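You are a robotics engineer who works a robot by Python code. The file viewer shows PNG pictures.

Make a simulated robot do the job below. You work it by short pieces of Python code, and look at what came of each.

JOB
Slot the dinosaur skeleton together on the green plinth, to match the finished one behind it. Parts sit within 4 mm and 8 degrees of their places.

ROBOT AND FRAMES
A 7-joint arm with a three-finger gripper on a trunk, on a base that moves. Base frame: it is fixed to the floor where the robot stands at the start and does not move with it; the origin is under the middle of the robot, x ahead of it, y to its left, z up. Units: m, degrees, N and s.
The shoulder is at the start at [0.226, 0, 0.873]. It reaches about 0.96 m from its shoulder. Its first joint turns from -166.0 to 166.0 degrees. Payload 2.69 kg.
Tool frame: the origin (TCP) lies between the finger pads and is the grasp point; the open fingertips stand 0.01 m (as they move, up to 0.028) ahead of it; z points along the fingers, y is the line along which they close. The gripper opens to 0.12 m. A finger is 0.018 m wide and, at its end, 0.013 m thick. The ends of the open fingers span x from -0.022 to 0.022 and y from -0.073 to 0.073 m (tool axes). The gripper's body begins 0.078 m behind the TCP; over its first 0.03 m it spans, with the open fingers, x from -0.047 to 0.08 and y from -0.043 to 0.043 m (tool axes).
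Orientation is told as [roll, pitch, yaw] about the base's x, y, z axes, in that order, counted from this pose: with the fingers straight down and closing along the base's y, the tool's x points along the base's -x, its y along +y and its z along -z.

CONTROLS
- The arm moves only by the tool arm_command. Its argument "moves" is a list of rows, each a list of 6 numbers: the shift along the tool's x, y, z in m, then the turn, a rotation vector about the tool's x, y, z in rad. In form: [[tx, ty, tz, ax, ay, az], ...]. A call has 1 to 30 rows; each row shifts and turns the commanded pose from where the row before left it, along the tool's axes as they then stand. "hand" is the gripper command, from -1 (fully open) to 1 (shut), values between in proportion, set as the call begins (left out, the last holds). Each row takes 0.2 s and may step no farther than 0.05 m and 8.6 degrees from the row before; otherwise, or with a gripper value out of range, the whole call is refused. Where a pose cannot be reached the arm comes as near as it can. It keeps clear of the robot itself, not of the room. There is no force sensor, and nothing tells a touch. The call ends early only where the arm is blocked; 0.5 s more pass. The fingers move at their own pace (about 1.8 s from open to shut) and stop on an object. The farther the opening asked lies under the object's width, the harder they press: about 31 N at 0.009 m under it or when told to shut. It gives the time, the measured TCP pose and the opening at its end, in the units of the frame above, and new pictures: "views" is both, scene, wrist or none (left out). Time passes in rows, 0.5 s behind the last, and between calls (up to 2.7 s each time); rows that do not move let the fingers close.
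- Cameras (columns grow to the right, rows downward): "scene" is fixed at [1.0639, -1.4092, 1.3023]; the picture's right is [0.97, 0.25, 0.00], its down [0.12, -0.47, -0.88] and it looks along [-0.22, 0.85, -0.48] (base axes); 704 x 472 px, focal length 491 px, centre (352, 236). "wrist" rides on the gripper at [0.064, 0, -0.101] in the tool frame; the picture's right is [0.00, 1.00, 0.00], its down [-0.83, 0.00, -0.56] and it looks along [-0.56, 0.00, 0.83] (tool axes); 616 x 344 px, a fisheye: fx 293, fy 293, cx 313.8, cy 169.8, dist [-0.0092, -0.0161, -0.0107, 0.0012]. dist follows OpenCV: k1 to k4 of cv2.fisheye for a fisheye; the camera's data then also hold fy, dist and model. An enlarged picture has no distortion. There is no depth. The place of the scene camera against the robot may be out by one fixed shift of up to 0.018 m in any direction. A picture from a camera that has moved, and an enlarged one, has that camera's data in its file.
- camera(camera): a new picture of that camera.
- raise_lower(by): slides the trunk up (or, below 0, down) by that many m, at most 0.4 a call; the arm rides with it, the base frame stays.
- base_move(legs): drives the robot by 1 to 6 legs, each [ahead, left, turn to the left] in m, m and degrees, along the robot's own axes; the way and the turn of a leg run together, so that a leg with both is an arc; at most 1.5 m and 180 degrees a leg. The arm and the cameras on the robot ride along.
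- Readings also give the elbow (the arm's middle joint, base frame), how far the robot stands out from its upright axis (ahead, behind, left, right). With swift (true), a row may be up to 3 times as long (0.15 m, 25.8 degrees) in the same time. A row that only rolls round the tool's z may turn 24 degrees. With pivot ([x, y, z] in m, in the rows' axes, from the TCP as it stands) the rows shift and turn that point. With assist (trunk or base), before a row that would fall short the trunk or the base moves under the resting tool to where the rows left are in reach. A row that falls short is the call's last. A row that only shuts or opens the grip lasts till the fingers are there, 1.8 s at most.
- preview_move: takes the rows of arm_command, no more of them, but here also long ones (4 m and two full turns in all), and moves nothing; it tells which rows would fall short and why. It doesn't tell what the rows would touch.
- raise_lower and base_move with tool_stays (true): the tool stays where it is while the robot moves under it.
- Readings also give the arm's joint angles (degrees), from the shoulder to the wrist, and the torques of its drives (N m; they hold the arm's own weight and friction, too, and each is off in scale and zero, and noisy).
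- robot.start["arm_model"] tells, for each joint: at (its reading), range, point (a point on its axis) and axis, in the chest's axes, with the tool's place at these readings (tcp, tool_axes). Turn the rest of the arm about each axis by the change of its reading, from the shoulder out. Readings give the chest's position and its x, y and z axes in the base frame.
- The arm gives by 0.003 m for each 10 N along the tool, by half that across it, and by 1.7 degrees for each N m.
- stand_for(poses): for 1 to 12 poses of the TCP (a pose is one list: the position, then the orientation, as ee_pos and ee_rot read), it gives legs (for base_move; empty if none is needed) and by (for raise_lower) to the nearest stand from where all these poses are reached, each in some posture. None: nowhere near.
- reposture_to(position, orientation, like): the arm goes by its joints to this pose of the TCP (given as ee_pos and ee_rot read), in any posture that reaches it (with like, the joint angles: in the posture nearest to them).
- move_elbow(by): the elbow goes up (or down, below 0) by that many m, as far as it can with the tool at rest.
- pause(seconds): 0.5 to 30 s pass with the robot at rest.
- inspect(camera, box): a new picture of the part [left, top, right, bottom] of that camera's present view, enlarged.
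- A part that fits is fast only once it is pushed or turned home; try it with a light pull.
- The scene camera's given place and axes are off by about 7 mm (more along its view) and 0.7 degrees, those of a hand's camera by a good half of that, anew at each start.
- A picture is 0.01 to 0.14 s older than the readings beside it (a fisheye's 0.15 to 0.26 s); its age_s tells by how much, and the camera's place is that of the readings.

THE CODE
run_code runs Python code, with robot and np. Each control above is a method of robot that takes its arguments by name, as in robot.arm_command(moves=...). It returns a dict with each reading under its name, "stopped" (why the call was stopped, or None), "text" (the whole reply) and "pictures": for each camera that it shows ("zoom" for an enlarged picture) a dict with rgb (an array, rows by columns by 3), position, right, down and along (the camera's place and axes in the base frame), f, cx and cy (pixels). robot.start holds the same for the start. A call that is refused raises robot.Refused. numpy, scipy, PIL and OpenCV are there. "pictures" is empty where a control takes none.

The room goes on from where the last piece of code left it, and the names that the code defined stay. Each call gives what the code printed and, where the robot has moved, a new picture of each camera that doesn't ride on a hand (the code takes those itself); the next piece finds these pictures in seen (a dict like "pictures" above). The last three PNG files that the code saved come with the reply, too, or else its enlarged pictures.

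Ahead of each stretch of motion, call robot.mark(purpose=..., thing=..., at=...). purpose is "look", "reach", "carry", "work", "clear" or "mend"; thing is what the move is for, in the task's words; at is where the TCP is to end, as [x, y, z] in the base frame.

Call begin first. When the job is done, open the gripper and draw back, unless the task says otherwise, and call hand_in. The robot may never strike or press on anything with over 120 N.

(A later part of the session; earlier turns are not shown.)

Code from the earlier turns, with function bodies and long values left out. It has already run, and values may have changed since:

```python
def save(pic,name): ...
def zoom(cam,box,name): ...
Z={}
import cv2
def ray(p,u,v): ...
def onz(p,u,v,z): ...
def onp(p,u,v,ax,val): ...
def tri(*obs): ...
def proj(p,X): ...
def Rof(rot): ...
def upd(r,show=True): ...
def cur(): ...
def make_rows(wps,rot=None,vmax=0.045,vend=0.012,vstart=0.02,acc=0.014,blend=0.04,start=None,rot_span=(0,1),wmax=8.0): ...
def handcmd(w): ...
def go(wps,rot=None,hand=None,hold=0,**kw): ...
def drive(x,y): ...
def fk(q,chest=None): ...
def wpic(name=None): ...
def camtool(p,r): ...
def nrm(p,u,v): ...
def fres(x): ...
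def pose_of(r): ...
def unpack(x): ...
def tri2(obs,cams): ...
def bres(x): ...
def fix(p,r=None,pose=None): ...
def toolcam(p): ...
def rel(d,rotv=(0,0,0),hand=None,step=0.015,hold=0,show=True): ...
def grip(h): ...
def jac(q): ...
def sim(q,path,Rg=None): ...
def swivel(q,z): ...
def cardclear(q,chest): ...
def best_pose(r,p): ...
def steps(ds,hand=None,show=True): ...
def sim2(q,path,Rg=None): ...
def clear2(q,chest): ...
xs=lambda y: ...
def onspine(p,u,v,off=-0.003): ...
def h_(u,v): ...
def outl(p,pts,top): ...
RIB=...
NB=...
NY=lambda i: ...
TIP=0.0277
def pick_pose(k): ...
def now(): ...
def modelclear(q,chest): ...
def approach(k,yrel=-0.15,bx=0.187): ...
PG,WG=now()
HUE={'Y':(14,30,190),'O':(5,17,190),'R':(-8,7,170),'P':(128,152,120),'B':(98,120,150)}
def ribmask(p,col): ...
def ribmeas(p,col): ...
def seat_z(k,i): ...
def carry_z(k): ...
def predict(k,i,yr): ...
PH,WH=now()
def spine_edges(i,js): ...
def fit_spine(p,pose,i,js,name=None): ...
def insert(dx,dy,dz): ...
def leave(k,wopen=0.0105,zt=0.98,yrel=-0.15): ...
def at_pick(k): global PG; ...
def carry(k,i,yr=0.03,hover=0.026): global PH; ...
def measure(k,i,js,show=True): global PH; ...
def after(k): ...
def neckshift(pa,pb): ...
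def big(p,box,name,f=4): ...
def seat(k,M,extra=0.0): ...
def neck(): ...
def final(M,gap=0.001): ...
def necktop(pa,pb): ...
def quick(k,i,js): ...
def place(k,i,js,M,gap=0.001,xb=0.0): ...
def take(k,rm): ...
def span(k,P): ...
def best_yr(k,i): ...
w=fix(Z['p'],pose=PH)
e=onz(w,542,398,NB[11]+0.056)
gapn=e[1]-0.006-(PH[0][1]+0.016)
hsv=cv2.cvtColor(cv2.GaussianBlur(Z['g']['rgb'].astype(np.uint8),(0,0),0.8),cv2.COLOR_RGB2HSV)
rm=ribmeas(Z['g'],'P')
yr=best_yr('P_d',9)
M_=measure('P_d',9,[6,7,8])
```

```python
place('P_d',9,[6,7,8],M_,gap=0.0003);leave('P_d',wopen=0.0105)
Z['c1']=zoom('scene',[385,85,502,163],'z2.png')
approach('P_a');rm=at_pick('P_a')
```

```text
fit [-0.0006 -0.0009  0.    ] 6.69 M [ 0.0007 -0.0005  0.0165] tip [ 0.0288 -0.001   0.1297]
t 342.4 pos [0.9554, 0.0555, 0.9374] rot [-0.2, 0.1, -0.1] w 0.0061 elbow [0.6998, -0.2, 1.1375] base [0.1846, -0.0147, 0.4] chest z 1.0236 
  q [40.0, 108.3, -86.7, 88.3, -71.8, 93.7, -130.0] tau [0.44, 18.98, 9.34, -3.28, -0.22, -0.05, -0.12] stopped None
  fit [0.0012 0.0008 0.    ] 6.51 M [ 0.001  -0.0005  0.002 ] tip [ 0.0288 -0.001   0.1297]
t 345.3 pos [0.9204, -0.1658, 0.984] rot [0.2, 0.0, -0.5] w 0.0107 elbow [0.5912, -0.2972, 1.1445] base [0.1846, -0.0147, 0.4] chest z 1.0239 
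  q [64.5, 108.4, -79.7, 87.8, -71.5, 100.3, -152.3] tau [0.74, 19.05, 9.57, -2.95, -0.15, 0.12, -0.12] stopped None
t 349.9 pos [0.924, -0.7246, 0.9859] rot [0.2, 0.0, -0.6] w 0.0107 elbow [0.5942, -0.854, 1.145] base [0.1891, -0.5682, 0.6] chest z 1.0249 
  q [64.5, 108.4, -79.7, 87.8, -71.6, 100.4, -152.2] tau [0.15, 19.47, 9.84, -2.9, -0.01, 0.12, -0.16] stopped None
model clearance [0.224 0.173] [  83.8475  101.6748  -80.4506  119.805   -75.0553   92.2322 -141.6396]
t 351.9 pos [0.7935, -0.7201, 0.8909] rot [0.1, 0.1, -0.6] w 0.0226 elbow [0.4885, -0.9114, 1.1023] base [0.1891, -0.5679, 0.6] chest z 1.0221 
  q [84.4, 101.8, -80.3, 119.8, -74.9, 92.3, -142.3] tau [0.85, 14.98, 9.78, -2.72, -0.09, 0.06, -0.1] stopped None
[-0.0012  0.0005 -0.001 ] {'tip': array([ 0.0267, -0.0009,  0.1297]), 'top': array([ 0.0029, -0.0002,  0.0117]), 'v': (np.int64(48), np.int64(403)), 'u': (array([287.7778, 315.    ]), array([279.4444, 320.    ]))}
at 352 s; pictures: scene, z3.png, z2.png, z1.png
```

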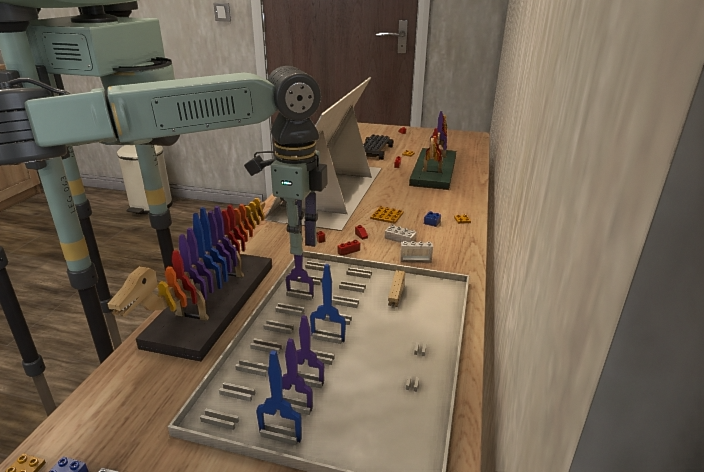

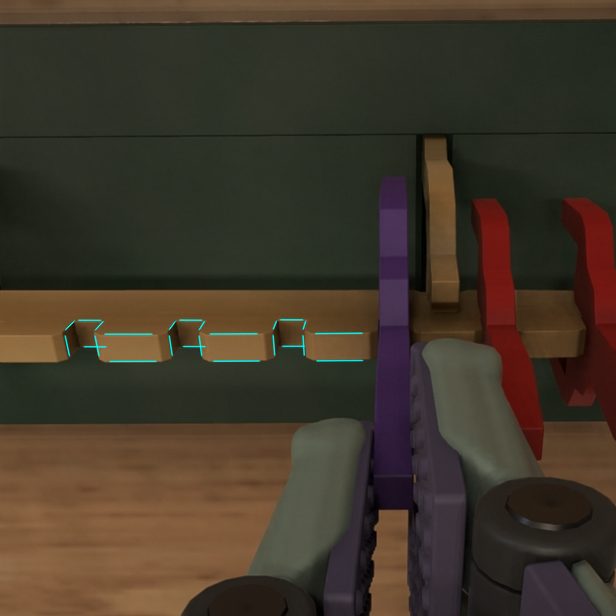

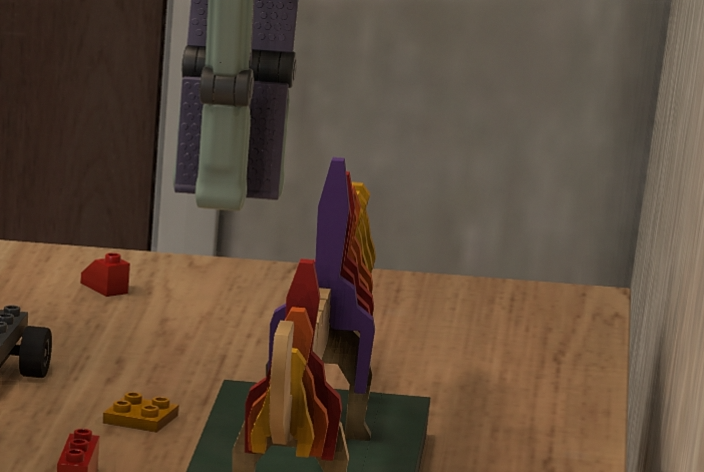

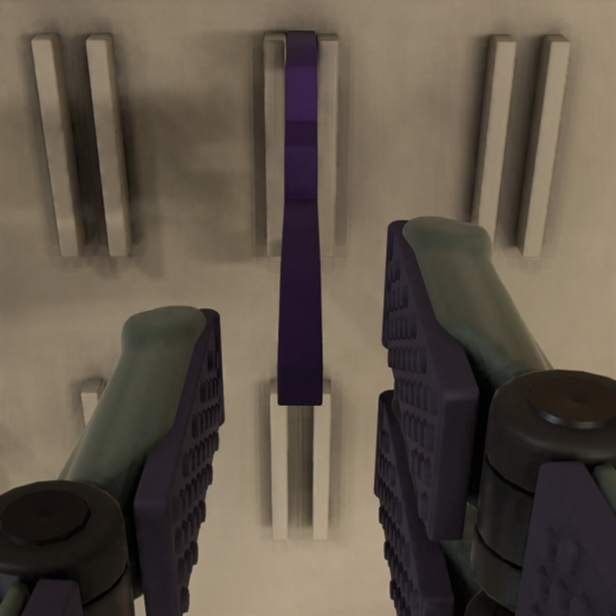

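```python
DS=np.array([-0.0001,0.0,0])
take('P_a',rm);yr=best_yr('P_a',8);print('yr',yr);carry('P_a',8,yr=yr,hover=0.024);M_=measure('P_a',8,[5,6,7])
```

```text
t 352.9 pos [0.7934, -0.7201, 0.8909] rot [0.1, 0.1, -0.6] w 0.0063 elbow [0.4885, -0.9114, 1.1023] base [0.1891, -0.5679, 0.6] chest z 1.0221 
  q [84.4, 101.8, -80.3, 119.8, -74.9, 92.3, -142.3] tau [0.53, 15.37, 9.78, -3.06, -0.05, 0.14, -0.16] stopped None
yr 0.06
t 356.1 pos [0.9586, -0.5072, 1.0504] rot [-0.3, -0.2, -0.1] w 0.0063 elbow [0.6924, -0.7285, 1.1857] base [0.189, -0.5679, 0.6] chest z 1.0242 
  q [37.6, 115.7, -80.3, 77.6, -66.6, 104.1, -134.3] tau [0.96, 19.75, 9.3, -3.45, -0.04, 0.03, -0.11] stopped None
t 360.6 pos [0.9609, 0.0232, 1.0523] rot [-0.5, -0.1, -0.7] w 0.0063 elbow [0.6933, -0.1984, 1.1869] base [0.1903, -0.028, -0.2] chest z 1.0234 
  q [37.5, 115.7, -80.3, 77.6, -66.6, 104.2, -134.3] tau [0.7, 19.53, 9.04, -3.76, -0.1, 0.19, -0.13] stopped None
in hand {'tip': array([ 0.0298, -0.0012,  0.1297]), 'top': array([0.0017, 0.0001, 0.0117]), 'v': (np.int64(174), np.int64(507)), 'u': (array([380.7778, 404.5556]), array([377.6667, 412.    ]))}
card clearance [0.123 0.123 0.116]
t 362.5 pos [0.9564, 0.0325, 0.9593] rot [0.1, 0.0, 0.1] w 0.0063 elbow [0.6982, -0.2169, 1.1419] base [0.1903, -0.0283, -0.2] chest z 1.0238 
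  q [39.8, 108.9, -84.1, 87.7, -71.1, 96.3, -130.5] tau [0.99, 19.32, 9.81, -2.97, -0.09, 0.04, -0.09] stopped None
spine fit [0.001  0.0004 0.    ] 6.88 rib [ 0.0295 -0.0012  0.1297] [0.0019 0.     0.0117] rot [ 0.0966 -0.0123  0.2329]
=> dx,dy,dz [-0.0003  0.0003  0.0233]
at 363 s; pictures: scene, z1.png, z2.png
```

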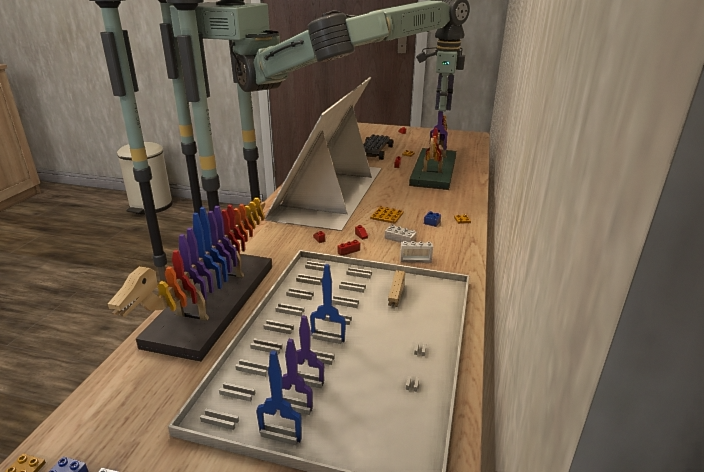

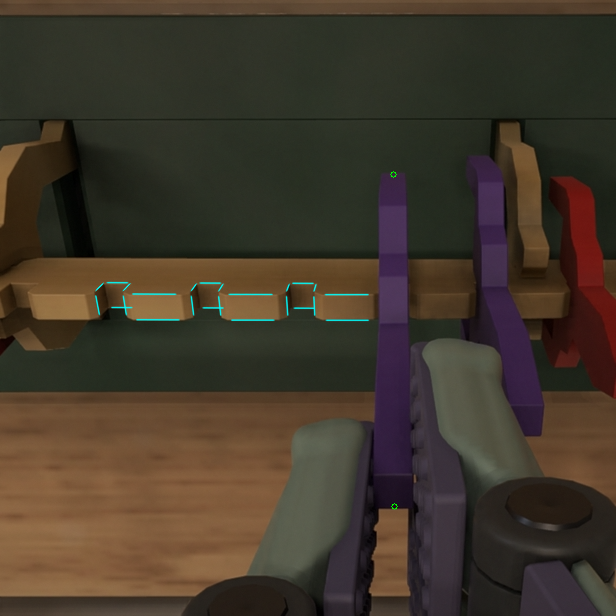

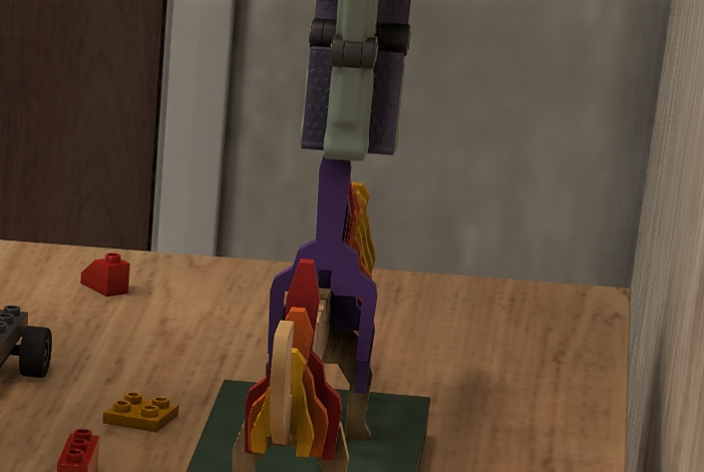

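```python
w=fix(Z['p'],pose=PH);e=onz(w,543,417,NB[9]+0.072);gapn=e[1]-0.006-(PH[0][1]+M_[1]+0.016);print('gap to neighbour',gapn);assert gapn>0.001
place('P_a',8,[5,6,7],M_,gap=0.0003,xb=-0.0003);leave('P_a',wopen=0.0097)
Z['c1']=zoom('scene',[385,85,502,163],'z2.png')
approach('P_c');rm=at_pick('P_c')
```

```text
gap to neighbour 0.0032325664360384754
t 364.8 pos [0.9544, 0.0319, 0.9364] rot [0.1, -0.1, 0.1] w 0.0063 elbow [0.7014, -0.2263, 1.1323] base [0.1903, -0.0283, -0.2] chest z 1.0239 
  q [40.3, 107.3, -85.5, 89.7, -72.7, 94.3, -129.6] tau [0.38, 18.8, 9.56, -2.78, 0.12, 0.3, -0.17] stopped None
  fit [0.0001 0.0005 0.    ] 7.01 M [ 0.0006 -0.      0.0005] tip [ 0.0295 -0.0012  0.1297]
t 367.3 pos [0.92, -0.1797, 0.987] rot [-0.1, 0.2, -0.5] w 0.01 elbow [0.5986, -0.3194, 1.1433] base [0.1903, -0.0283, -0.2] chest z 1.0235 
  q [64.0, 108.1, -78.5, 89.5, -71.6, 101.2, -150.4] tau [-0.15, 19.27, 9.76, -3.28, -0.12, 0.23, -0.11] stopped None
t 373.3 pos [0.9211, -0.9154, 0.9871] rot [0.0, 0.1, -0.3] w 0.01 elbow [0.5953, -1.0577, 1.1413] base [0.1918, -0.7722, 0.3] chest z 1.0245 
  q [64.0, 108.1, -78.5, 89.5, -71.6, 101.2, -150.4] tau [0.39, 18.87, 10.09, -3.14, -0.01, 0.12, -0.14] stopped None
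model clearance [0.197 0.198] [  71.7846  101.2599  -83.4208  105.1904  -77.3364   93.3964 -145.1215]
t 374.8 pos [0.8755, -0.9181, 0.8919] rot [0.0, 0.1, -0.8] w 0.0228 elbow [0.5602, -1.0909, 1.0976] base [0.1918, -0.7719, 0.3] chest z 1.0239 
  q [72.0, 101.1, -83.2, 105.1, -77.5, 93.7, -144.8] tau [-0.27, 16.91, 9.99, -2.73, -0.15, 0.02, -0.16] stopped None
[-0.0009 -0.0006 -0.0001] {'tip': array([0.0277, 0.    , 0.1297]), 'top': array([0.0026, 0.0006, 0.0117]), 'v': (np.int64(43), np.int64(405)), 'u': (array([291.    , 320.1111]), array([286., 326.]))}
at 375 s; pictures: scene, z3.png, z2.png, z1.png
```

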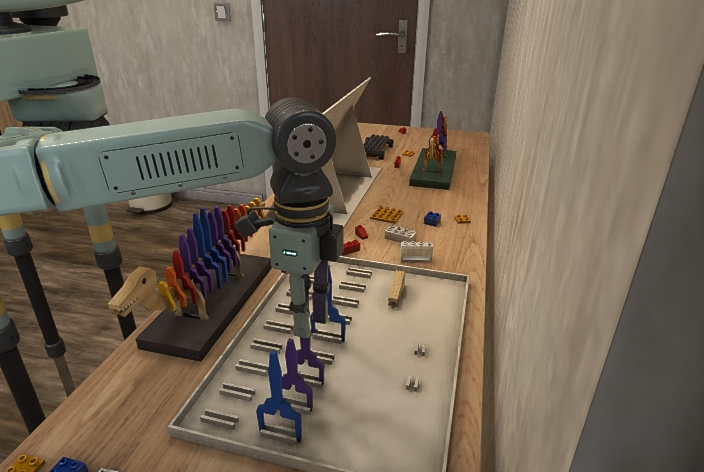

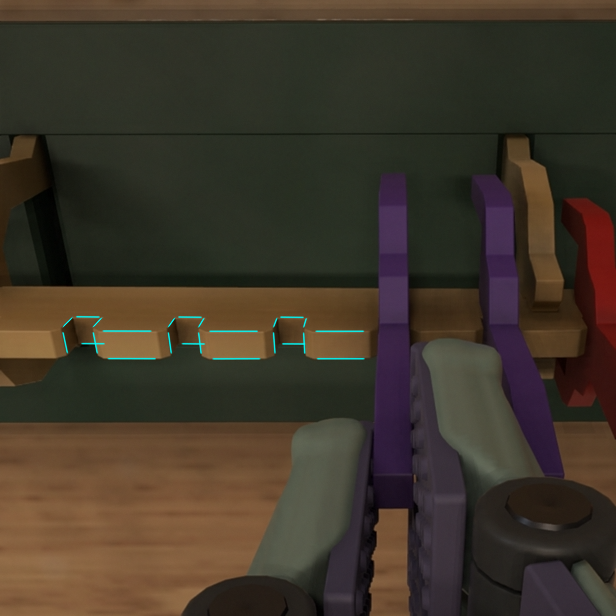

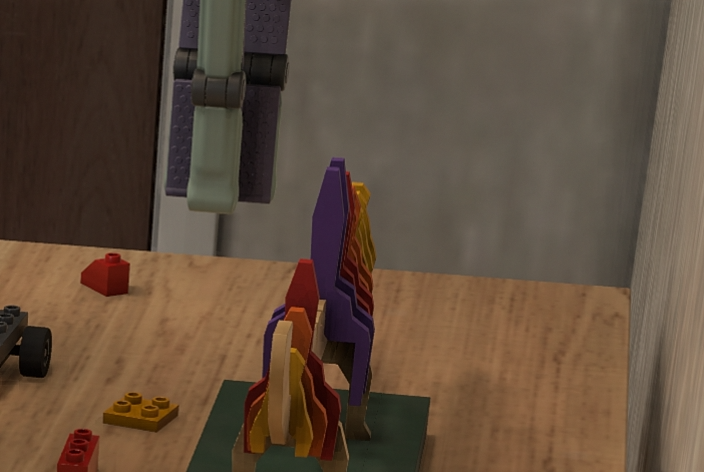

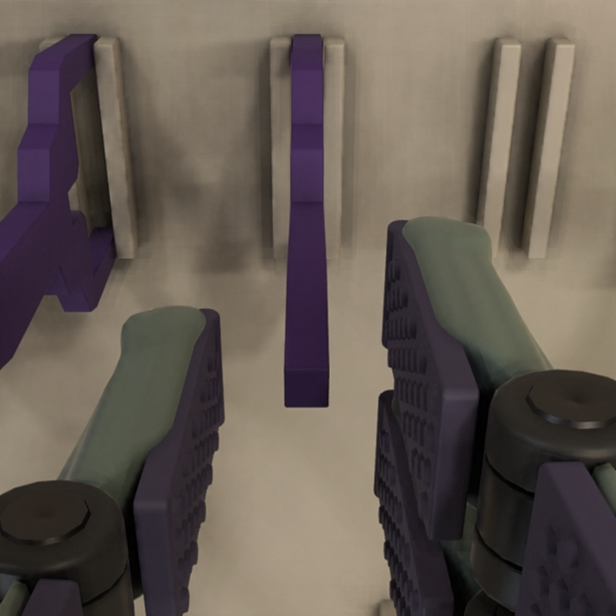

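```python
DS=np.array([0.0002,0.0008,0]);BOX=[250,10,430,190]
take('P_c',rm);yr=best_yr('P_c',4);print('yr',yr);carry('P_c',4,yr=yr,hover=0.024);M_=measure('P_c',4,[5,6,7])
```

```text
t 375.8 pos [0.8756, -0.918, 0.8918] rot [0.0, 0.1, -0.8] w 0.006 elbow [0.5618, -1.0895, 1.0956] base [0.1918, -0.7719, 0.3] chest z 1.0239 
  q [72.0, 101.1, -83.2, 105.1, -77.6, 93.7, -144.8] tau [0.42, 17.49, 10.19, -2.65, -0.05, 0.17, -0.14] stopped None
yr 0.06
t 378.8 pos [0.9614, -0.7092, 1.0524] rot [0.0, -0.2, 0.2] w 0.006 elbow [0.6938, -0.9344, 1.1871] base [0.1918, -0.7719, 0.3] chest z 1.0236 
  q [37.5, 116.5, -80.9, 77.6, -65.6, 103.4, -134.9] tau [0.8, 18.93, 9.12, -3.61, -0.08, 0.07, -0.14] stopped None
t 384.2 pos [0.9591, -0.0614, 1.0526] rot [-0.1, -0.2, -0.2] w 0.006 elbow [0.6906, -0.2813, 1.1911] base [0.1884, -0.1125, -0.0] chest z 1.023 
  q [37.5, 116.5, -80.9, 77.6, -65.6, 103.4, -134.9] tau [0.79, 19.26, 8.9, -3.95, -0.08, 0.13, -0.14] stopped None
in hand {'tip': array([ 0.0289, -0.0007,  0.1297]), 'top': array([ 0.0016, -0.0001,  0.0117]), 'v': (np.int64(179), np.int64(508)), 'u': (array([198.3333, 222.3333]), array([190.    , 227.7778]))}
card clearance [0.128 0.128 0.12 ]
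t 385.9 pos [0.9552, -0.0569, 0.9609] rot [-0.1, -0.2, 0.1] w 0.006 elbow [0.6946, -0.305, 1.1514] base [0.1884, -0.1127, -0.0] chest z 1.0235 
  q [40.0, 109.9, -84.8, 87.8, -70.4, 95.6, -130.8] tau [1.0, 18.96, 9.67, -3.23, -0.05, 0.04, -0.16] stopped None
spine fit [0.0007 0.0001 0.    ] 6.72 rib [ 0.0291 -0.0008  0.1297] [ 0.0016 -0.0001  0.0117] rot [-0.0858 -0.2798  0.1631]
=> dx,dy,dz [-0.0009  0.0002  0.0231]
at 386 s; pictures: scene, z1.png, z2.png
```

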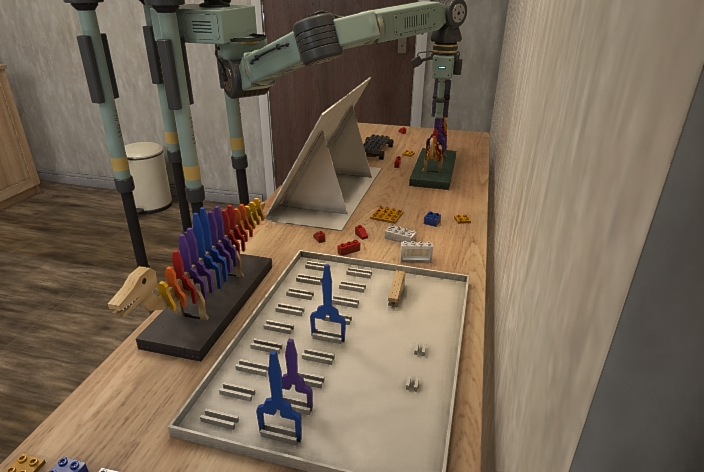

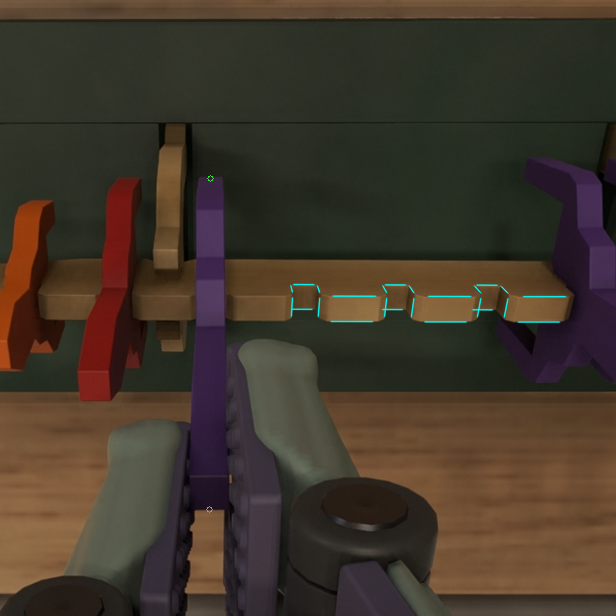

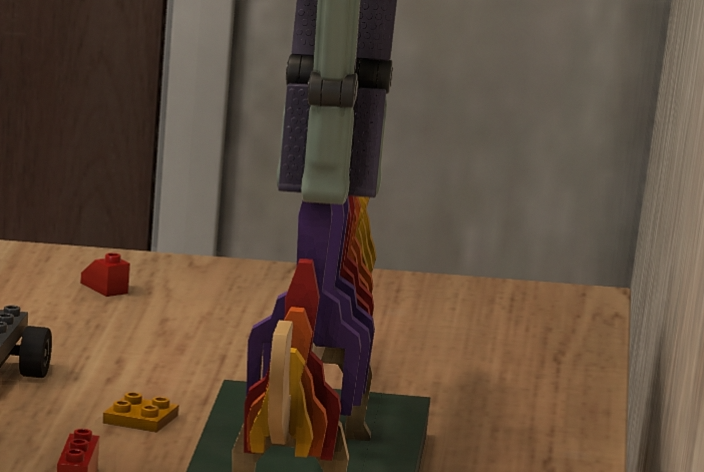

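```python
place('P_c',4,[5,6,7],M_,gap=0.0003,xb=-0.0003);leave('P_c',wopen=0.0105)
Z['c1']=zoom('scene',[385,85,502,163],'z2.png')
approach('P_b');rm=at_pick('P_b')
```

```text
fit [0.     0.0005 0.    ] 6.65 M [0.0005 0.0002 0.0175] tip [ 0.0291 -0.0009  0.1297]
t 388.9 pos [0.9542, -0.0548, 0.9382] rot [-0.1, -0.2, 0.1] w 0.006 elbow [0.6963, -0.3124, 1.1408] base [0.1884, -0.1127, -0.0] chest z 1.0235 
  q [40.3, 108.3, -86.1, 89.7, -71.9, 93.7, -129.9] tau [0.24, 18.99, 10.07, -3.24, 0.0, 0.15, -0.13] stopped None
  fit [0.0009 0.0023 0.    ] 6.54 M [0.0005 0.0004 0.001 ] tip [ 0.0289 -0.001   0.1297]
t 391.7 pos [0.9184, -0.2634, 0.9881] rot [0.2, 0.1, -0.6] w 0.0109 elbow [0.5931, -0.4045, 1.146] base [0.1884, -0.1127, -0.0] chest z 1.0238 
  q [63.9, 108.7, -78.8, 89.3, -70.9, 100.8, -150.4] tau [-0.05, 19.4, 9.66, -3.13, -0.16, 0.24, -0.08] stopped None
t 397.5 pos [0.9135, -0.9725, 0.9882] rot [0.2, 0.1, -0.9] w 0.0109 elbow [0.5906, -1.1122, 1.1446] base [0.1848, -0.8206, -0.4] chest z 1.0247 
  q [63.9, 108.7, -78.9, 89.3, -70.9, 100.8, -150.4] tau [0.16, 19.1, 9.81, -3.26, -0.04, 0.17, -0.17] stopped None
model clearance [0.21  0.224] [  70.5596  101.9183  -84.1404  104.2412  -76.8013   92.683  -144.8586]
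t 399.1 pos [0.8762, -0.9669, 0.892] rot [0.2, 0.2, -0.9] w 0.0232 elbow [0.5617, -1.141, 1.1037] base [0.1848, -0.8205, -0.3] chest z 1.0247 
  q [70.3, 101.7, -83.9, 104.2, -76.9, 93.0, -144.7] tau [1.12, 17.72, 10.19, -2.42, -0.12, 0.07, -0.08] stopped None
[-0.0001 -0.0004 -0.0007] {'tip': array([ 0.0283, -0.0004,  0.1297]), 'top': array([0.0025, 0.0006, 0.0117]), 'v': (np.int64(40), np.int64(406)), 'u': (array([289.    , 318.3333]), array([285.4444, 326.    ]))}
at 399 s; pictures: scene, z3.png, z2.png, z1.png
```

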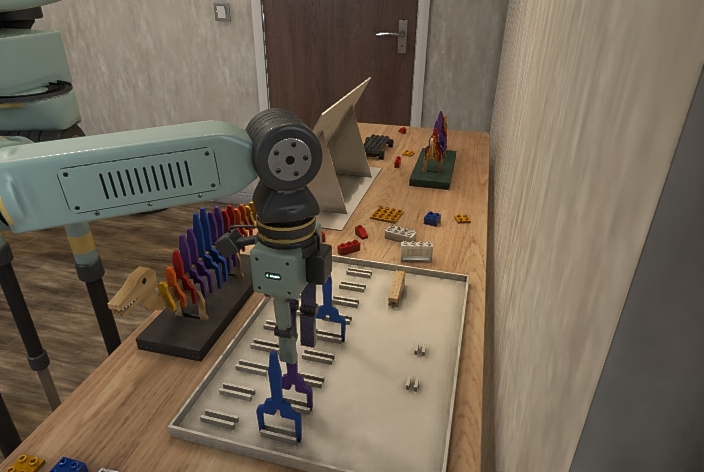

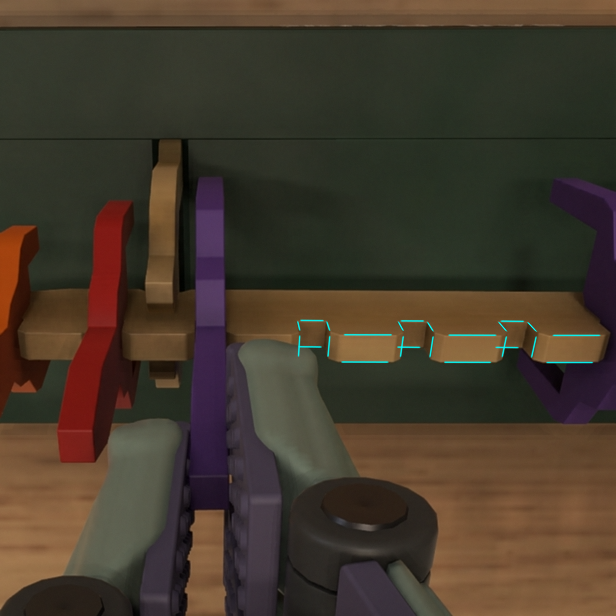

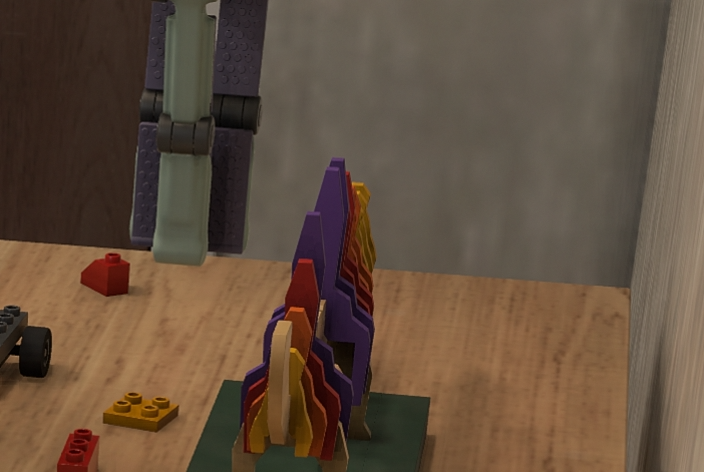

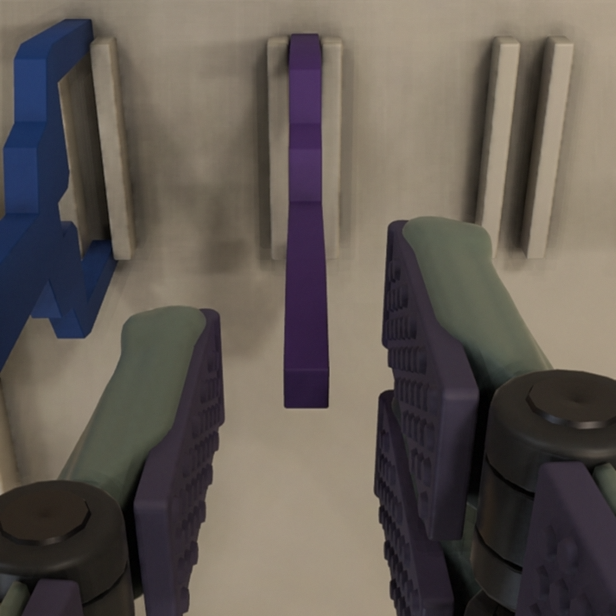

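```python
CZ=[0.936]
def carry_z(k):c=RIB[k[0]];return CZ[0]+c['H']-c['dep']+TIP
DS=np.array([-0.0002,0.0012,0]);BOX=[240,10,420,190]
take('P_b',rm);yr=best_yr('P_b',5);print('yr',yr);carry('P_b',5,yr=yr,hover=0.024);M_=measure('P_b',5,[6,7])
```

```text
t 400.0 pos [0.8762, -0.9669, 0.892] rot [0.2, 0.2, -0.9] w 0.006 elbow [0.5617, -1.141, 1.1037] base [0.1848, -0.8205, -0.3] chest z 1.0247 
  q [70.3, 101.7, -83.9, 104.2, -76.9, 93.0, -144.6] tau [0.67, 17.75, 10.29, -2.42, -0.05, 0.13, -0.16] stopped None
yr 0.03
t 402.7 pos [0.9512, -0.7884, 1.0658] rot [-0.4, -0.3, 0.0] w 0.006 elbow [0.6774, -0.9948, 1.1962] base [0.1848, -0.8205, -0.4] chest z 1.0224 
  q [39.4, 117.8, -80.3, 76.7, -64.8, 104.7, -137.6] tau [0.68, 18.74, 9.1, -3.7, -0.02, 0.06, -0.1] stopped None
t 408.7 pos [0.9534, -0.0379, 1.0678] rot [-0.4, -0.3, 0.0] w 0.006 elbow [0.6772, -0.245, 1.1967] base [0.1871, -0.0684, -0.3] chest z 1.0228 
  q [39.5, 117.7, -80.3, 76.7, -64.7, 104.7, -137.6] tau [0.7, 19.43, 8.97, -4.0, -0.13, 0.16, -0.11] stopped None
in hand {'tip': array([ 0.0294, -0.001 ,  0.1297]), 'top': array([ 0.0021, -0.0001,  0.0117]), 'v': (np.int64(172), np.int64(504)), 'u': (array([234.1111, 258.    ]), array([226.6667, 264.8889]))}
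card clearance [0.133 0.133 0.121]
t 410.6 pos [0.9543, -0.0328, 0.9612] rot [0.1, -0.1, 0.2] w 0.006 elbow [0.6867, -0.2725, 1.1496] base [0.1871, -0.0687, -0.3] chest z 1.0225 
  q [41.8, 109.8, -84.9, 87.3, -70.3, 95.6, -133.1] tau [0.43, 19.8, 10.11, -3.62, 0.02, 0.21, -0.18] stopped None
spine fit [0.0005 0.0007 0.    ] 6.27 rib [ 0.0292 -0.001   0.1297] [ 0.0021 -0.0001  0.0117] rot [ 0.0955 -0.109   0.1665]
=> dx,dy,dz [ 0.0002 -0.0013  0.0231]
at 411 s; pictures: scene, z1.png, z2.png
```

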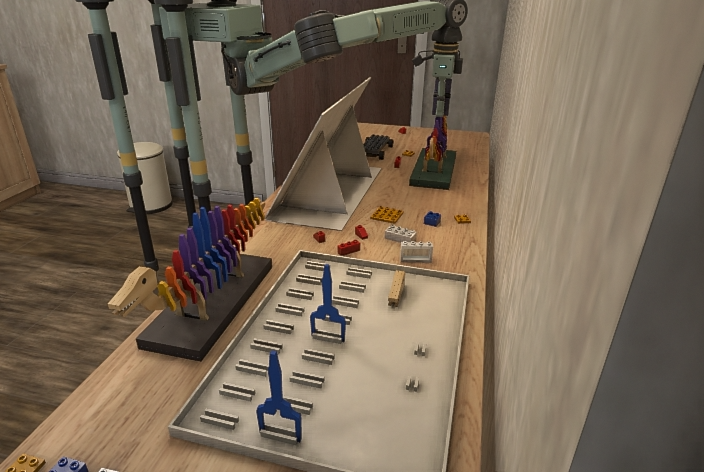

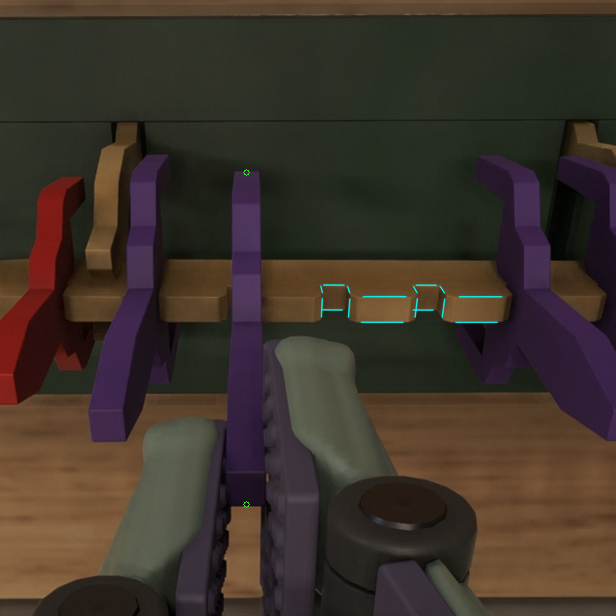

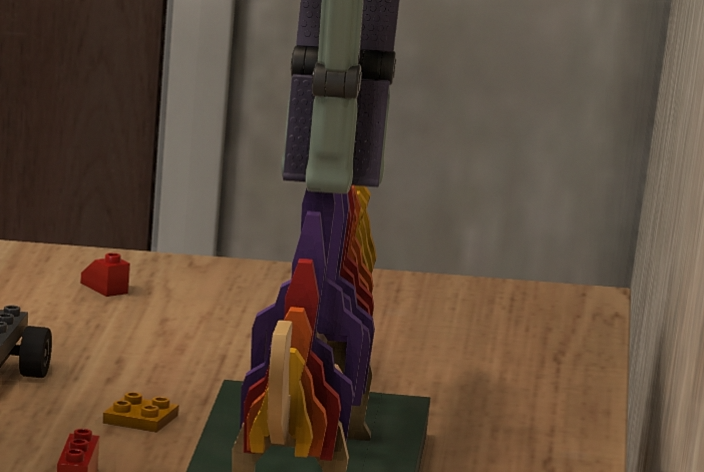

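```python
w=fix(Z['p'],pose=PH);e=onz(w,125,425,NB[4]+0.072);gapn=(PH[0][1]+M_[1]-0.0165)-e[1];print('gap to neighbour',gapn);assert gapn>0.001
place('P_b',5,[6,7],M_,gap=0.0003,xb=-0.0003);leave('P_b',wopen=0.0097)
Z['c1']=zoom('scene',[385,85,502,163],'z2.png')
approach('B_a')
def at_pick(k):
    global PG
    PG,WG=now();Z['g']=zoom('wrist',[265,15,365,215],'z1.png');rm=ribmeas(Z['g'],k[0]);print(PG[0]-pick_pose(k),rm);return rm
rm=at_pick('B_a')
```

```text
gap to neighbour 0.003035946013874198
  fit [0.0004 0.0019 0.    ] 6.34 M [-0.      0.0001  0.0171] tip [ 0.0292 -0.001   0.1297]
t 413.6 pos [0.9548, -0.0335, 0.9385] rot [0.1, -0.1, 0.2] w 0.006 elbow [0.6855, -0.2765, 1.1385] base [0.1871, -0.0687, -0.3] chest z 1.0226 
  q [42.3, 108.2, -86.2, 88.9, -71.8, 93.9, -132.6] tau [0.37, 18.84, 9.52, -3.16, -0.02, 0.17, -0.12] stopped None
  fit [0.0005 0.0006 0.    ] 6.16 M [0.     0.0002 0.0009] tip [ 0.029  -0.001   0.1297]
t 416.1 pos [0.9195, -0.2177, 0.9878] rot [0.2, 0.2, -0.3] w 0.0096 elbow [0.5962, -0.3567, 1.1481] base [0.1871, -0.0687, -0.3] chest z 1.0225 
  q [63.0, 109.4, -80.0, 88.2, -70.4, 100.3, -151.3] tau [0.0, 19.43, 9.55, -3.22, -0.11, 0.25, -0.13] stopped None
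t 422.5 pos [0.924, -1.0071, 0.9875] rot [0.0, 0.3, 0.3] w 0.0096 elbow [0.6022, -1.151, 1.1469] base [0.1923, -0.866, 0.6] chest z 1.0232 
  q [63.0, 109.4, -80.0, 88.2, -70.4, 100.3, -151.3] tau [0.49, 19.16, 9.72, -3.08, -0.01, 0.12, -0.17] stopped None
model clearance [0.22  0.262] [  71.7499  104.2481  -82.5289  103.5638  -74.1385   93.9674 -146.6943]
t 424.0 pos [0.8757, -1.0161, 0.9131] rot [-0.1, 0.0, -0.9] w 0.0231 elbow [0.5589, -1.1836, 1.1169] base [0.1923, -0.8657, 0.6] chest z 1.0228 
  q [72.0, 104.0, -82.3, 103.6, -74.6, 94.1, -145.9] tau [0.6, 17.47, 10.35, -2.7, -0.07, 0.05, -0.12] stopped None
[ 0.0005 -0.0001 -0.0005] {'tip': array([ 0.0325, -0.0009,  0.1517]), 'top': array([ 0.0042, -0.0004,  0.0117]), 'v': (np.int64(96), np.int64(428)), 'u': (array([292.1111, 313.7778]), array([283., 317.]))}
at 424 s; pictures: scene, z3.png, z2.png, z1.png
```

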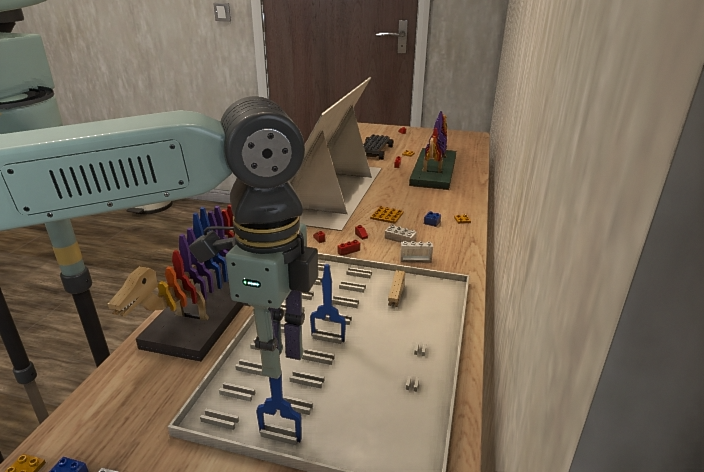

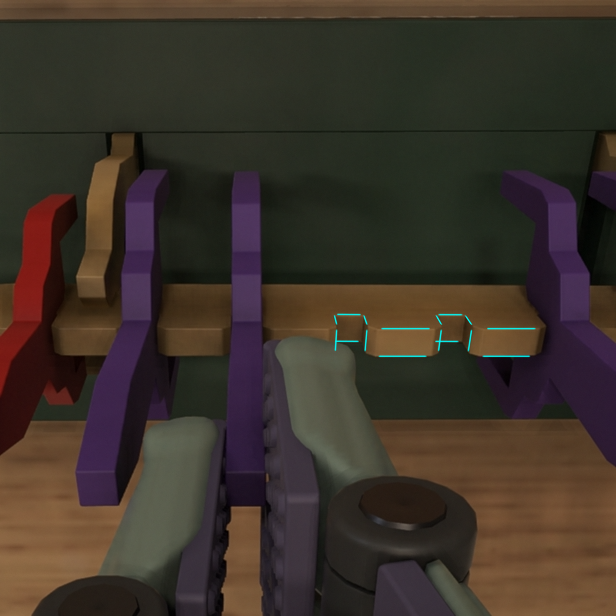

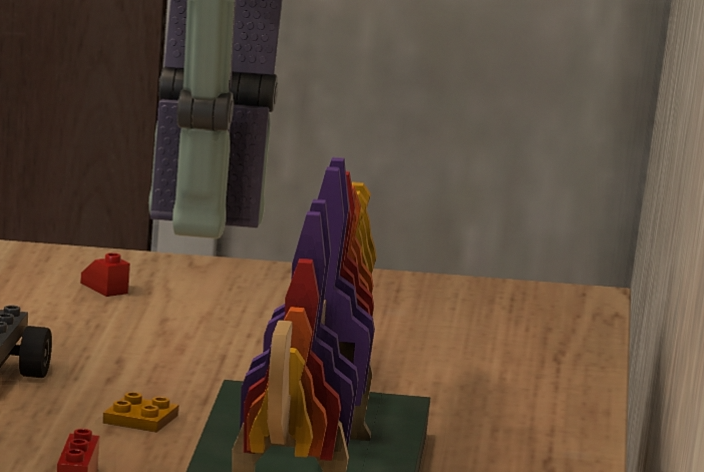

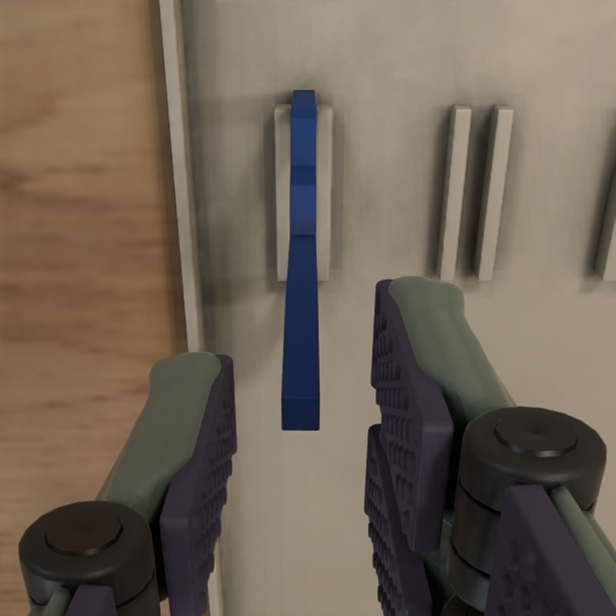

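```python
DS=np.array([-0.0001,0.0006,0]);BOX=[230,10,405,185]
take('B_a',rm);yr=best_yr('B_a',6);print('yr',yr);carry('B_a',6,yr=yr,hover=0.024);M_=measure('B_a',6,[7]);span('B_a',PH)
```

```text
t 425.0 pos [0.8756, -1.0161, 0.9132] rot [-0.1, 0.0, -0.9] w 0.0061 elbow [0.5574, -1.185, 1.1155] base [0.1923, -0.8657, 0.6] chest z 1.0228 
  q [72.0, 104.0, -82.3, 103.6, -74.6, 94.1, -145.9] tau [0.22, 17.65, 10.24, -2.83, -0.03, 0.13, -0.15] stopped None
yr 0.03
t 427.7 pos [0.959, -0.8347, 1.0871] rot [-0.1, 0.3, 0.2] w 0.0061 elbow [0.6799, -1.0286, 1.2049] base [0.1923, -0.8657, 0.6] chest z 1.0214 
  q [38.7, 119.5, -80.5, 72.4, -63.6, 106.9, -139.8] tau [0.38, 18.84, 8.58, -4.01, -0.17, 0.25, -0.16] stopped None
t 434.3 pos [0.9611, -0.0159, 1.0877] rot [-0.2, 0.3, 0.1] w 0.0061 elbow [0.6798, -0.2135, 1.2045] base [0.1926, -0.0442, 0.4] chest z 1.022 
  q [38.8, 119.5, -80.5, 72.4, -63.6, 106.9, -139.9] tau [0.27, 19.51, 8.68, -4.23, -0.14, 0.18, -0.13] stopped None
in hand {'tip': array([ 0.0331, -0.0011,  0.1517]), 'top': array([ 0.0026, -0.0001,  0.0117]), 'v': (np.int64(141), np.int64(512)), 'u': (array([280., 304.]), array([272.4444, 311.    ]))}
card clearance [0.142 0.142 0.132]
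t 436.1 pos [0.9559, -0.0143, 0.9764] rot [-0.1, 0.2, -0.1] w 0.0061 elbow [0.687, -0.2503, 1.1593] base [0.1926, -0.0444, 0.4] chest z 1.0227 
  q [42.8, 111.5, -84.2, 86.5, -68.7, 96.9, -133.9] tau [0.57, 18.9, 9.67, -3.42, -0.08, 0.1, -0.12] stopped None
spine fit [-0.0002 -0.0008  0.    ] 6.4 rib [ 0.0328 -0.0012  0.1517] [ 0.0026 -0.0001  0.0117] rot [-0.1211  0.091   0.0579]
=> dx,dy,dz [-0.0005  0.0005  0.0232]
at 436 s; pictures: scene, z1.png, z2.png
```

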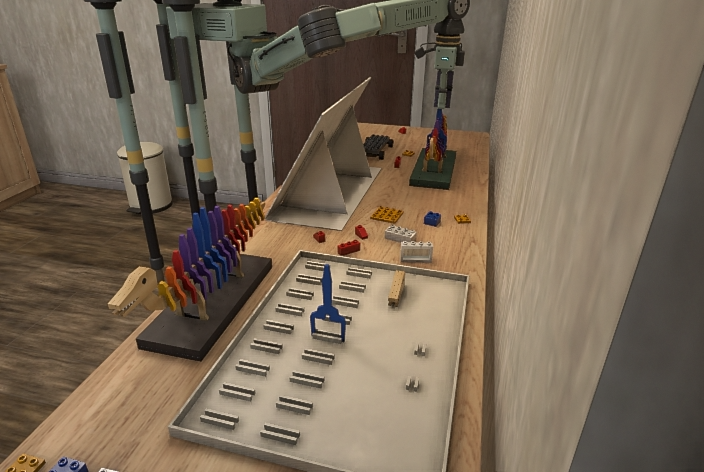

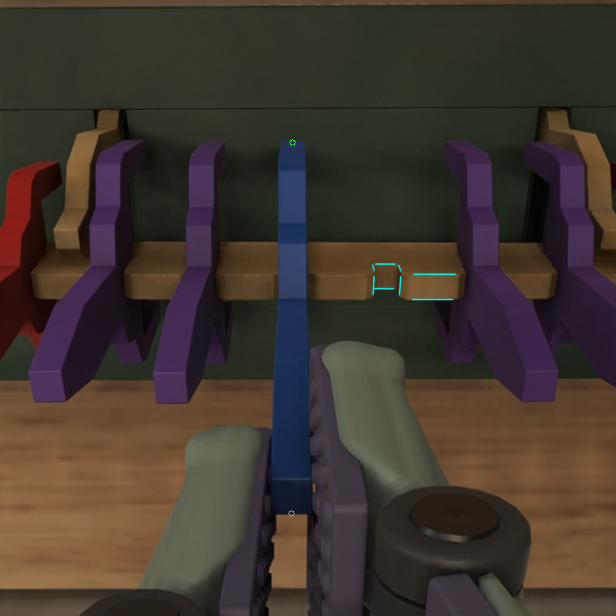

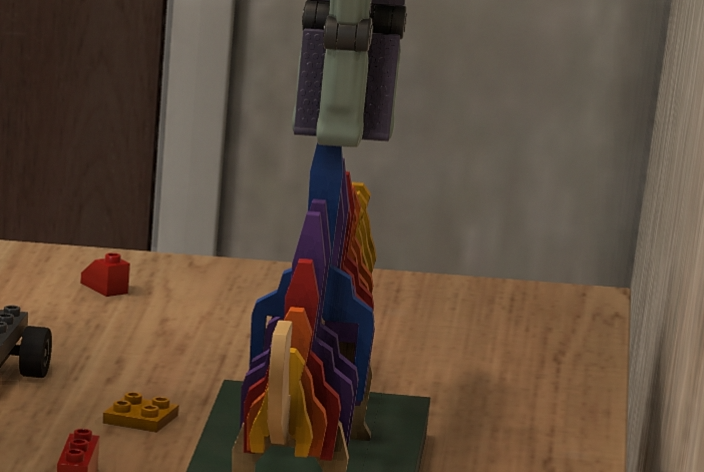

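```python
place('B_a',6,[7],M_,gap=0.0003,xb=-0.0001);leave('B_a',wopen=0.0105)
Z['c1']=zoom('scene',[385,85,502,163],'z2.png')
approach('B_b');rm=at_pick('B_b')
```

```text
t 438.5 pos [0.9548, -0.0112, 0.9543] rot [-0.1, 0.1, -0.1] w 0.0061 elbow [0.6861, -0.2501, 1.1498] base [0.1926, -0.0444, 0.4] chest z 1.0227 
  q [43.2, 109.9, -85.4, 88.5, -70.1, 95.0, -133.0] tau [0.0, 18.77, 9.74, -3.56, 0.1, 0.23, -0.19] stopped None
  fit [-0.0006  0.001   0.    ] 6.81 M [0.0003 0.0001 0.0007] tip [ 0.0326 -0.0011  0.1517]
t 441.2 pos [0.92, -0.194, 1.0023] rot [0.1, 0.0, -0.5] w 0.0108 elbow [0.5955, -0.3302, 1.1578] base [0.1926, -0.0444, 0.4] chest z 1.0238 
  q [64.1, 111.1, -79.3, 87.8, -68.9, 100.7, -151.8] tau [1.07, 19.21, 9.95, -3.25, 0.04, 0.22, -0.1] stopped None
t 446.4 pos [0.9123, -0.8146, 1.003] rot [0.0, 0.0, -0.5] w 0.0108 elbow [0.5868, -0.9475, 1.1592] base [0.1832, -0.6642, 0.4] chest z 1.0228 
  q [64.0, 111.1, -79.4, 87.8, -68.9, 100.7, -151.8] tau [0.39, 19.0, 9.59, -3.37, -0.08, 0.17, -0.13] stopped None
model clearance [0.208 0.197] [  70.7499  104.9506  -83.5683  101.3671  -74.0164   93.1845 -147.67  ]
t 447.9 pos [0.8764, -0.8196, 0.9139] rot [0.0, 0.0, -0.5] w 0.0227 elbow [0.5539, -0.9844, 1.1157] base [0.1832, -0.6642, 0.4] chest z 1.0228 
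  q [71.0, 104.5, -83.3, 101.7, -74.4, 93.4, -147.5] tau [0.88, 17.7, 10.09, -2.57, -0.11, 0.09, -0.18] stopped None
[-0.0007  0.001  -0.0001] {'tip': array([0.0305, 0.0004, 0.1517]), 'top': array([0.0027, 0.0008, 0.0117]), 'v': (np.int64(104), np.int64(436)), 'u': (array([296.7778, 318.4444]), array([291., 324.]))}
at 448 s; pictures: scene, z3.png, z2.png, z1.png
```

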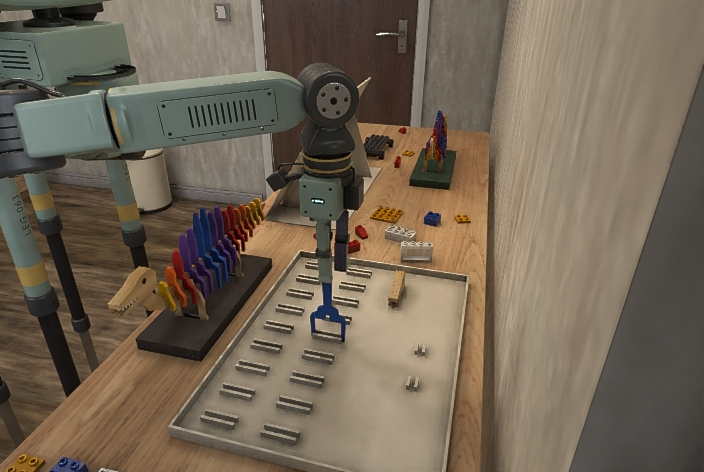

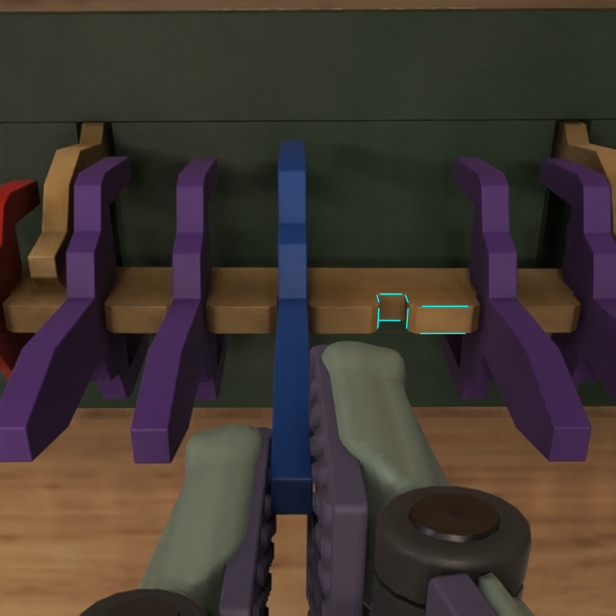

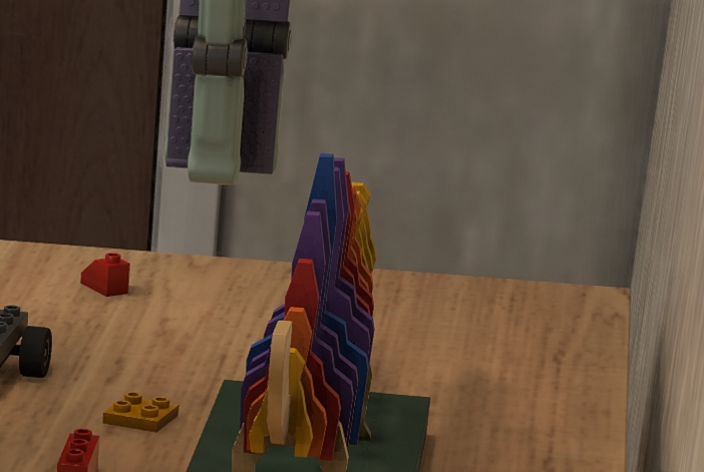

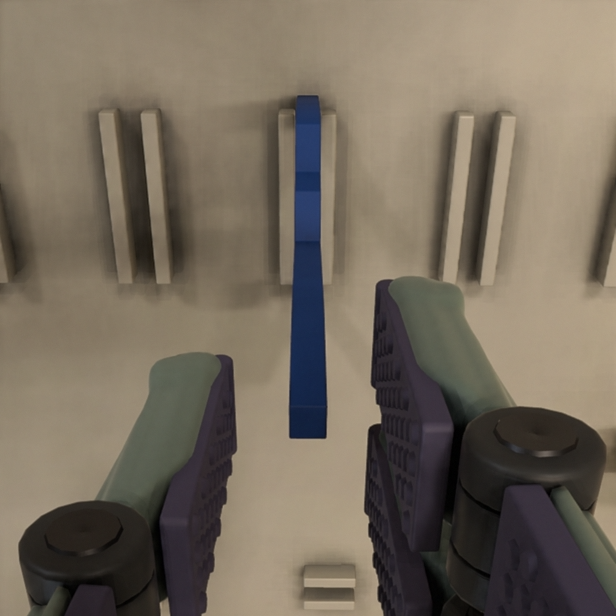

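```python
CZ[0]=0.952;DS=np.array([-0.0002,0.0005,0]);BOX=[228,10,403,185]
take('B_b',rm);carry('B_b',7,yr=0.03,hover=0.024);M_=measure('B_b',7,[6,7])
Z['k2']=zoom('wrist',[275,50,355,130],'z3.png')
```

```text
t 449.3 pos [0.8759, -0.8181, 0.9122] rot [0.0, 0.0, -0.5] w 0.0062 elbow [0.5539, -0.9844, 1.1157] base [0.1832, -0.6642, 0.4] chest z 1.0228 
  q [71.0, 104.5, -83.3, 101.8, -74.4, 93.4, -147.4] tau [0.76, 17.6, 10.43, -2.92, -0.03, 0.13, -0.14] stopped None
t 452.2 pos [0.9531, -0.6333, 1.1046] rot [0.0, 0.0, -0.6] w 0.0062 elbow [0.6741, -0.8216, 1.212] base [0.1832, -0.6642, 0.4] chest z 1.0224 
  q [37.5, 121.0, -80.7, 69.6, -62.9, 108.0, -140.4] tau [0.22, 19.12, 8.66, -4.2, -0.02, 0.03, -0.17] stopped None
t 457.7 pos [0.9625, 0.0077, 1.1052] rot [-0.1, -0.1, -0.7] w 0.0062 elbow [0.6833, -0.1803, 1.2115] base [0.1923, -0.0187, -0.3] chest z 1.0226 
  q [37.5, 121.0, -80.6, 69.7, -62.9, 108.0, -140.4] tau [0.92, 18.91, 8.64, -3.81, -0.01, 0.01, -0.13] stopped None
in hand {'tip': array([ 0.0318, -0.0011,  0.1517]), 'top': array([ 0.0013, -0.    ,  0.0117]), 'v': (np.int64(146), np.int64(519)), 'u': (array([288.5556, 310.3333]), array([280.5556, 318.5556]))}
card clearance [0.146 0.146 0.134]
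t 459.7 pos [0.9529, 0.0115, 0.9771] rot [-0.1, 0.0, -0.2] w 0.0062 elbow [0.6826, -0.2223, 1.1601] base [0.1923, -0.0185, -0.3] chest z 1.0225 
  q [43.3, 111.7, -84.3, 87.6, -68.5, 96.2, -133.6] tau [0.91, 18.96, 10.07, -3.5, -0.08, 0.06, -0.11] stopped None
spine fit [-0.0003  0.0012  0.    ] 4.99 rib [ 0.032  -0.0012  0.1517] [ 0.0013 -0.      0.0117] rot [-0.0382 -0.059  -0.1686]
=> dx,dy,dz [ 0.001  -0.0001  0.0236]
at 460 s; pictures: scene, z1.png, z2.png, z3.png
```

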